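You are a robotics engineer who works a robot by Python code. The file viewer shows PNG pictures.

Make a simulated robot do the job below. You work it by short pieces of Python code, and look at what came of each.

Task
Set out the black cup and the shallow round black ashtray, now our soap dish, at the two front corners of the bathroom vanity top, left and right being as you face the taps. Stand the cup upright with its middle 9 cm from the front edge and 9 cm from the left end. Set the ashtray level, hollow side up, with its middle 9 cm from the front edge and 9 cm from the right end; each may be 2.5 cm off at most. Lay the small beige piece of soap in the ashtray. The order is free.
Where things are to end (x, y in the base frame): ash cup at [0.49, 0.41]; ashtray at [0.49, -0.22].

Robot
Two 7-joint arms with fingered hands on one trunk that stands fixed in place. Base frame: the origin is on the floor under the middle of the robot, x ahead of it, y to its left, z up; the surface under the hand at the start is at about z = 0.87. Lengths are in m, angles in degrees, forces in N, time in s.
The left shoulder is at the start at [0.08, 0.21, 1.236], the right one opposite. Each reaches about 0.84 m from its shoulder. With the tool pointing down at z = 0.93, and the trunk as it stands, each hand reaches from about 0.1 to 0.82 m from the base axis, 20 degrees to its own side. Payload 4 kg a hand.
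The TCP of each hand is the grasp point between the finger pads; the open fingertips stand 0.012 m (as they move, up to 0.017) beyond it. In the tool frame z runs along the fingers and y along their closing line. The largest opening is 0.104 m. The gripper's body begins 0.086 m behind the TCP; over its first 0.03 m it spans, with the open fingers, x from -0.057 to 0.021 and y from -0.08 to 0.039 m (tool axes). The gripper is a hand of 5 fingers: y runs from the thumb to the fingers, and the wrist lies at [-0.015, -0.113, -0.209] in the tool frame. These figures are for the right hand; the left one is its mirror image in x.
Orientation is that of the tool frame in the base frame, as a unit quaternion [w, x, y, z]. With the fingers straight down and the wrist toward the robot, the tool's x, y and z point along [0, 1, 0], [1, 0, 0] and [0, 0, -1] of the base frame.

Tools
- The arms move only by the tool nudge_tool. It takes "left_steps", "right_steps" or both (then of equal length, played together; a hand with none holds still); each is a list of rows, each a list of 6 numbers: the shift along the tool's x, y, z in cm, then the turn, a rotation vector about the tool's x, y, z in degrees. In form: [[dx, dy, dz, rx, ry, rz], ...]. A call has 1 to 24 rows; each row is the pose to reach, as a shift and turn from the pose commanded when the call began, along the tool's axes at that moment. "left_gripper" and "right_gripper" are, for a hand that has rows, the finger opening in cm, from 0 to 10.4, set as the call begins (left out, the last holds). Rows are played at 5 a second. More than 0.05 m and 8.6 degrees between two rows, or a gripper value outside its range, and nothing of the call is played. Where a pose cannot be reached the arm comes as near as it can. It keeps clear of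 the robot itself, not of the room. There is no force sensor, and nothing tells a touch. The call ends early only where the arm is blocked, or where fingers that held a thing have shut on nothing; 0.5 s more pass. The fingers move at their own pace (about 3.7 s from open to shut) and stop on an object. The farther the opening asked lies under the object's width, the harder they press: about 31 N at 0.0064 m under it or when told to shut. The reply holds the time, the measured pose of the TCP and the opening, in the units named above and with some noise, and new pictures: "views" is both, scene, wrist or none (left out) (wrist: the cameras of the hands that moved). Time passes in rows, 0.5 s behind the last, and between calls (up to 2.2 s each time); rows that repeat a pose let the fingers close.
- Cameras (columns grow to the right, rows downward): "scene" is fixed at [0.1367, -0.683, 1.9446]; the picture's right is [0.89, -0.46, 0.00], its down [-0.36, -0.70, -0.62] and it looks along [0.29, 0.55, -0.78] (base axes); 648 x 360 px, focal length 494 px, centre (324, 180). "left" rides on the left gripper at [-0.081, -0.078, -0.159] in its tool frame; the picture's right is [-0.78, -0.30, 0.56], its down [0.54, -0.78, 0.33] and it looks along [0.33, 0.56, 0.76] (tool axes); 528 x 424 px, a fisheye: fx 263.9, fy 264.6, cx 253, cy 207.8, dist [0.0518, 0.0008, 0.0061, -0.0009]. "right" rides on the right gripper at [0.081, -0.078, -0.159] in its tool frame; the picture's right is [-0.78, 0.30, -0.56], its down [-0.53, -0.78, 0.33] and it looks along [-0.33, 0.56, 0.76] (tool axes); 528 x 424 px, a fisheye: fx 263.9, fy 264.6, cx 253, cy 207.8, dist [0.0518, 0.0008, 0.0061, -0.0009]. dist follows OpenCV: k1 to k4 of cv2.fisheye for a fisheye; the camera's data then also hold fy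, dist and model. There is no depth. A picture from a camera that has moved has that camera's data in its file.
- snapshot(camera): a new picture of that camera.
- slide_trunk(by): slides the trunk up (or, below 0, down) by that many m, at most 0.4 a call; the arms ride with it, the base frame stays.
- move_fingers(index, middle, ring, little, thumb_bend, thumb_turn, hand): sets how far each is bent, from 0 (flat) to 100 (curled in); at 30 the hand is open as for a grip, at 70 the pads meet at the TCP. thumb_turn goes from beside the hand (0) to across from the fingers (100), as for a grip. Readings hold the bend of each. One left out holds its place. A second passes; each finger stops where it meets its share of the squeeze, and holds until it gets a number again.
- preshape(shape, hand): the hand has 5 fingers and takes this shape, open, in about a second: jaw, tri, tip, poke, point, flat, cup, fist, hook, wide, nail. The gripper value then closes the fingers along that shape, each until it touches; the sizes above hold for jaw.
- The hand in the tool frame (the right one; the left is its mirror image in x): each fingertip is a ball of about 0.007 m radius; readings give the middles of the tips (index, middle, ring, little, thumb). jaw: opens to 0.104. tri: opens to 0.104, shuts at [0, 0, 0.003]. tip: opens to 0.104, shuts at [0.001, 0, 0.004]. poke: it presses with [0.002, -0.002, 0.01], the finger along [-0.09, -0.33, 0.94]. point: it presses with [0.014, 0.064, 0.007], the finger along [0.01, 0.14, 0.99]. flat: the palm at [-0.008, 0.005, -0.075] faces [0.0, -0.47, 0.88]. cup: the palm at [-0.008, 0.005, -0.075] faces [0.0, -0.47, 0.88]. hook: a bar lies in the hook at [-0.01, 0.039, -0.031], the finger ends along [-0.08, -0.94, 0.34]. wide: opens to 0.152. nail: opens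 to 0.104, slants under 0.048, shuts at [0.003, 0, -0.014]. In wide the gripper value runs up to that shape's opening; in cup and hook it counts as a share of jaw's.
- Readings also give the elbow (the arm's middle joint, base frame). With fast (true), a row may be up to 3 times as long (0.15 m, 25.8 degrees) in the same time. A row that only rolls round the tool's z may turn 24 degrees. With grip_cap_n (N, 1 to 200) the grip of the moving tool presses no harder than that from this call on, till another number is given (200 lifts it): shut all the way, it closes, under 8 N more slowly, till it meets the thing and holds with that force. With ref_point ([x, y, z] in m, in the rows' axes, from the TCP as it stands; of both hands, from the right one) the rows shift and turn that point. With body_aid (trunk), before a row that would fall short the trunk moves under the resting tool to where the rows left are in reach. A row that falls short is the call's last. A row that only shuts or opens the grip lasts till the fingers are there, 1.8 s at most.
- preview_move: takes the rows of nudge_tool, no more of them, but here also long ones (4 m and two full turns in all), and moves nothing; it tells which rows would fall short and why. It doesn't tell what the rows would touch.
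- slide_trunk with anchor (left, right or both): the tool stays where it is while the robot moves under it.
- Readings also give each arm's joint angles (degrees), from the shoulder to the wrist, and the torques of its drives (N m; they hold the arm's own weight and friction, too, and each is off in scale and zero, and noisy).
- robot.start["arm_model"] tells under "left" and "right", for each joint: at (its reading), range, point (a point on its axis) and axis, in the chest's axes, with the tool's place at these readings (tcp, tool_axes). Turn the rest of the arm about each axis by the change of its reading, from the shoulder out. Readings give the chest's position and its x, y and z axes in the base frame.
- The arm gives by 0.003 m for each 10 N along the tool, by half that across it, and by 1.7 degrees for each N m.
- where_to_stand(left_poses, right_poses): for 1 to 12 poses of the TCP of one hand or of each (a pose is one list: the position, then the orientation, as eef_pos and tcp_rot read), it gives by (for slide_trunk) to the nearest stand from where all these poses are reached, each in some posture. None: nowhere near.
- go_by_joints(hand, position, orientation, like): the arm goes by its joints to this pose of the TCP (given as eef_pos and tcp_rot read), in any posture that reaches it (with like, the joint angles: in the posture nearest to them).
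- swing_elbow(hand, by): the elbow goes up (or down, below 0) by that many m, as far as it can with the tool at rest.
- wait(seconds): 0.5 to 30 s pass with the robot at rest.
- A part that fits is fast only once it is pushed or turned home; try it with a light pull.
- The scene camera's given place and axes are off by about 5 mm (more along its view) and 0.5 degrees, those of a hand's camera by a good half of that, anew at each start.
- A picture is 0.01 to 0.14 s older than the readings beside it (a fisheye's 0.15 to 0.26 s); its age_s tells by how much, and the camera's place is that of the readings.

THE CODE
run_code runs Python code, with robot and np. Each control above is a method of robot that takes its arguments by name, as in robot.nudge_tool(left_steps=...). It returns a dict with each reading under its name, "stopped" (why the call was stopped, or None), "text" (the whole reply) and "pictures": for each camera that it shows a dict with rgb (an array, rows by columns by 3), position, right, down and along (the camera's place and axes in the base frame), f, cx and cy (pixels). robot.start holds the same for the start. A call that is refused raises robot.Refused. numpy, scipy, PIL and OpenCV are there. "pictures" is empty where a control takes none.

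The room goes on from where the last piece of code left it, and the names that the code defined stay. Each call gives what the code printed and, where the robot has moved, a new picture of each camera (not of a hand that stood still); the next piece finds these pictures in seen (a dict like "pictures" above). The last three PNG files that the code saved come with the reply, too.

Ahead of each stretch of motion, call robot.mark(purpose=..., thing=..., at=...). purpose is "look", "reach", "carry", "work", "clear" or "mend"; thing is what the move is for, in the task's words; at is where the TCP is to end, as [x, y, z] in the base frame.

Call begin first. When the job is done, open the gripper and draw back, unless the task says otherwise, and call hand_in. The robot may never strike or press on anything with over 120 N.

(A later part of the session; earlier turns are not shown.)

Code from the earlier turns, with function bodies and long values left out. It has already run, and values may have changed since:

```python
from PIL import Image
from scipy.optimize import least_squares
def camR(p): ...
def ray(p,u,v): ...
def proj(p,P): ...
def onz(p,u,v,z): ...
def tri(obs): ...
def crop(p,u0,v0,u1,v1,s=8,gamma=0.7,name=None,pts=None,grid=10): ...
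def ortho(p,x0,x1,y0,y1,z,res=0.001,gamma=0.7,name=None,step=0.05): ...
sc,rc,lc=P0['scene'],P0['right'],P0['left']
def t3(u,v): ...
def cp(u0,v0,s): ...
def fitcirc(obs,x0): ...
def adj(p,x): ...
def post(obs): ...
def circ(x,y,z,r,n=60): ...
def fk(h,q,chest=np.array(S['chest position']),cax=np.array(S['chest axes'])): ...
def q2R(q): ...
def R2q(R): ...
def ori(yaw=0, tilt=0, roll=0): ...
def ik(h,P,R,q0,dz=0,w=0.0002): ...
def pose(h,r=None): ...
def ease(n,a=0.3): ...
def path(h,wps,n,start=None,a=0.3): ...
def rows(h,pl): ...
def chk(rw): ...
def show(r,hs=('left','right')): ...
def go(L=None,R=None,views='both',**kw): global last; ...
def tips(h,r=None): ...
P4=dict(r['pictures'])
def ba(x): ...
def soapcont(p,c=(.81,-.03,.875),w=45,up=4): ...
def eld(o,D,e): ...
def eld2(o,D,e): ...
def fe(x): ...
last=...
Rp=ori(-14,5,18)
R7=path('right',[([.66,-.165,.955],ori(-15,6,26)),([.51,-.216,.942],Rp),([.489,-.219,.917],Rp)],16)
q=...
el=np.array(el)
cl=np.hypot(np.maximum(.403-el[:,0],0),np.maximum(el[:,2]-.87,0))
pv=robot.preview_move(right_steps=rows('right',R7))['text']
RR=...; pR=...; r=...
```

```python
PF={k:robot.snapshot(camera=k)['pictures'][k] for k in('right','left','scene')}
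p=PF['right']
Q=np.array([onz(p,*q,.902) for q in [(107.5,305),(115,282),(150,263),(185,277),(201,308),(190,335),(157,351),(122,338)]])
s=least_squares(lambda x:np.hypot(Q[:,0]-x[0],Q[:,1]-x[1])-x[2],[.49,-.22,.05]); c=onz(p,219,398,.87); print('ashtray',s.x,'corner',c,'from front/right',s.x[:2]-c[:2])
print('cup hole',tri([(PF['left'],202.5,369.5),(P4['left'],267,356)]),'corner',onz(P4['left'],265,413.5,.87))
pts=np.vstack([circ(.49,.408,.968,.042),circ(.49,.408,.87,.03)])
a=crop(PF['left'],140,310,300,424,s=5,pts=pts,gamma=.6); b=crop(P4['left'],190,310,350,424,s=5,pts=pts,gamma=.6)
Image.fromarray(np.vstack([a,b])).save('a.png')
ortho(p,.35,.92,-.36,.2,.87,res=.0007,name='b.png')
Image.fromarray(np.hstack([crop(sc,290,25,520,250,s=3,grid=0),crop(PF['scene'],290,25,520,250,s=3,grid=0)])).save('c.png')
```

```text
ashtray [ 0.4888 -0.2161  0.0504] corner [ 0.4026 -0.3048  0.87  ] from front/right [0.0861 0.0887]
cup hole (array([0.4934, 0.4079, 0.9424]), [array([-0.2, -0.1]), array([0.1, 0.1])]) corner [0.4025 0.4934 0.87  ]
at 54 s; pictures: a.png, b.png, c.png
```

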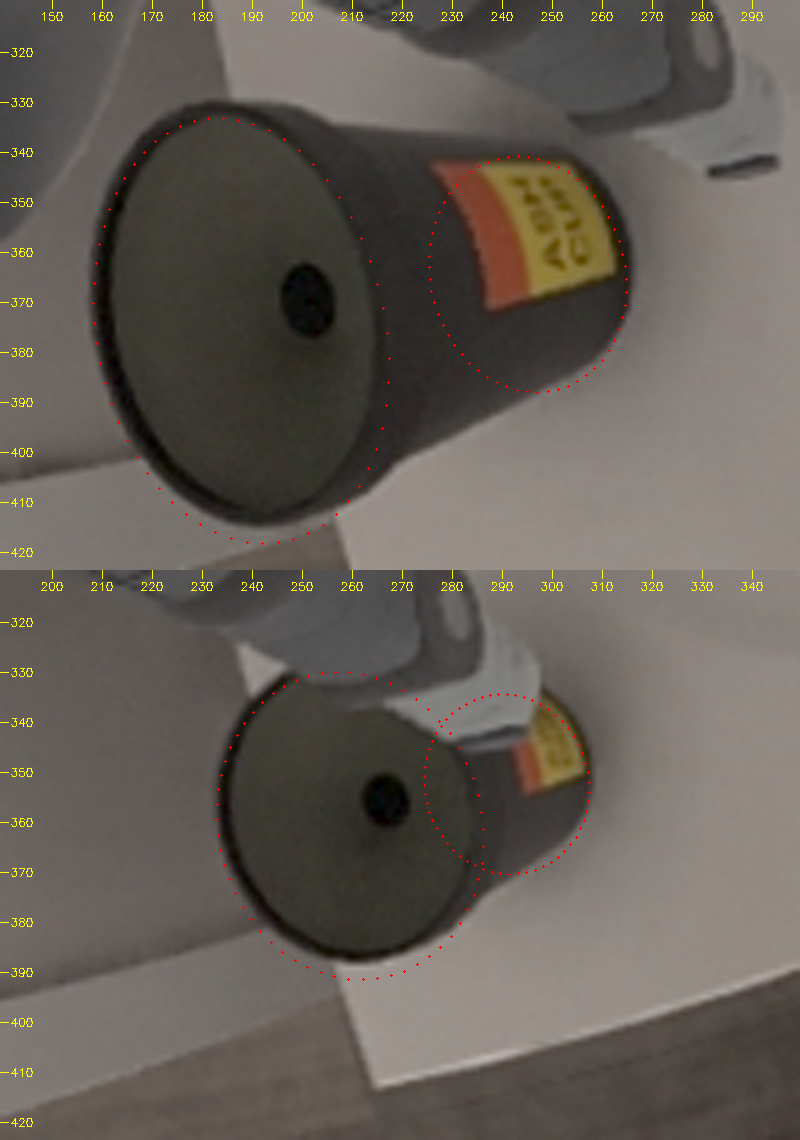

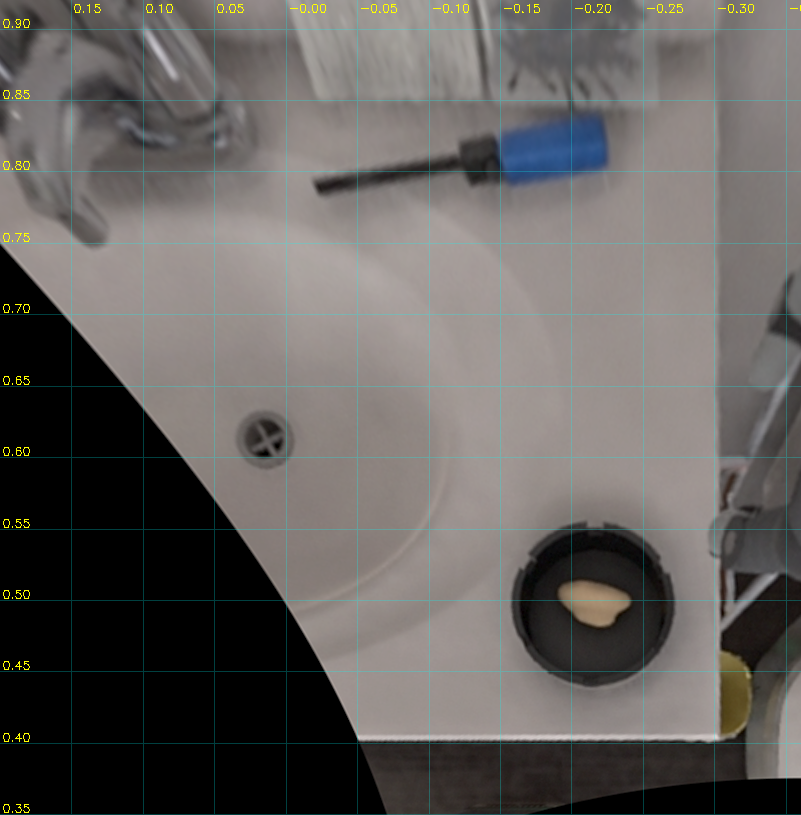

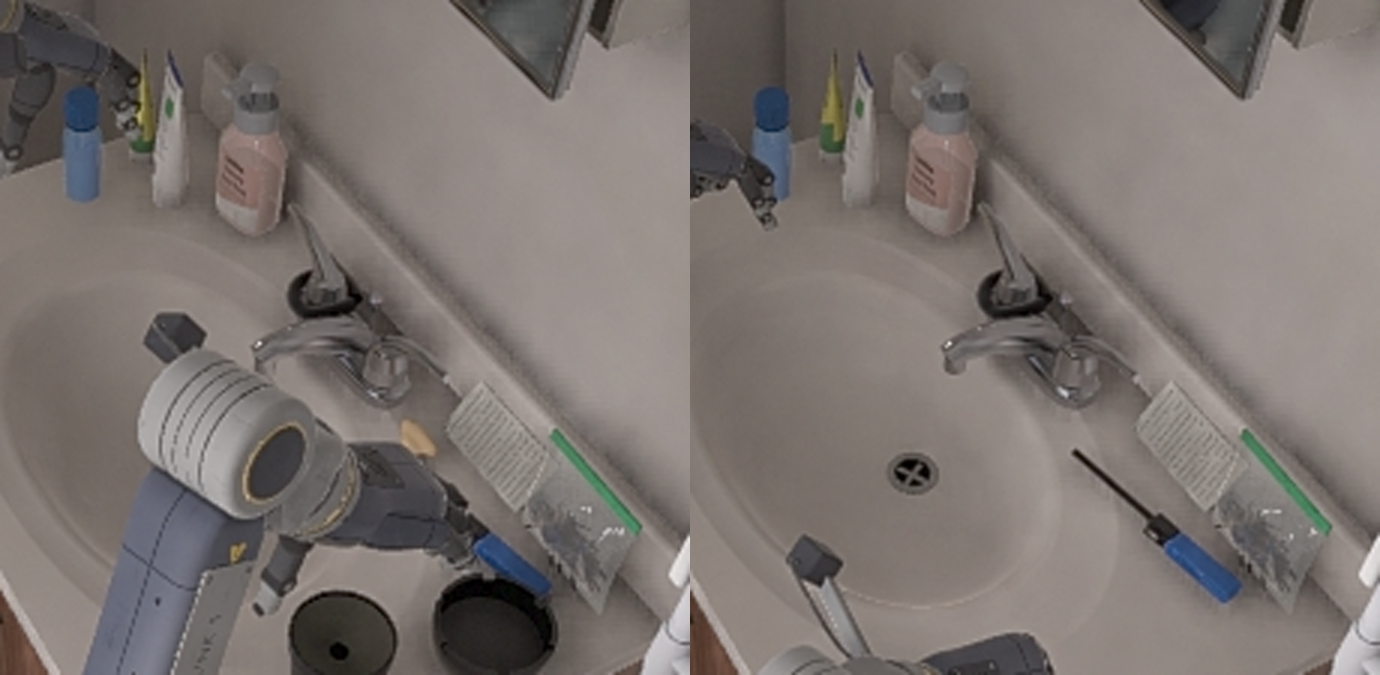

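Request:
hand_in()

```text
Handed in.
```

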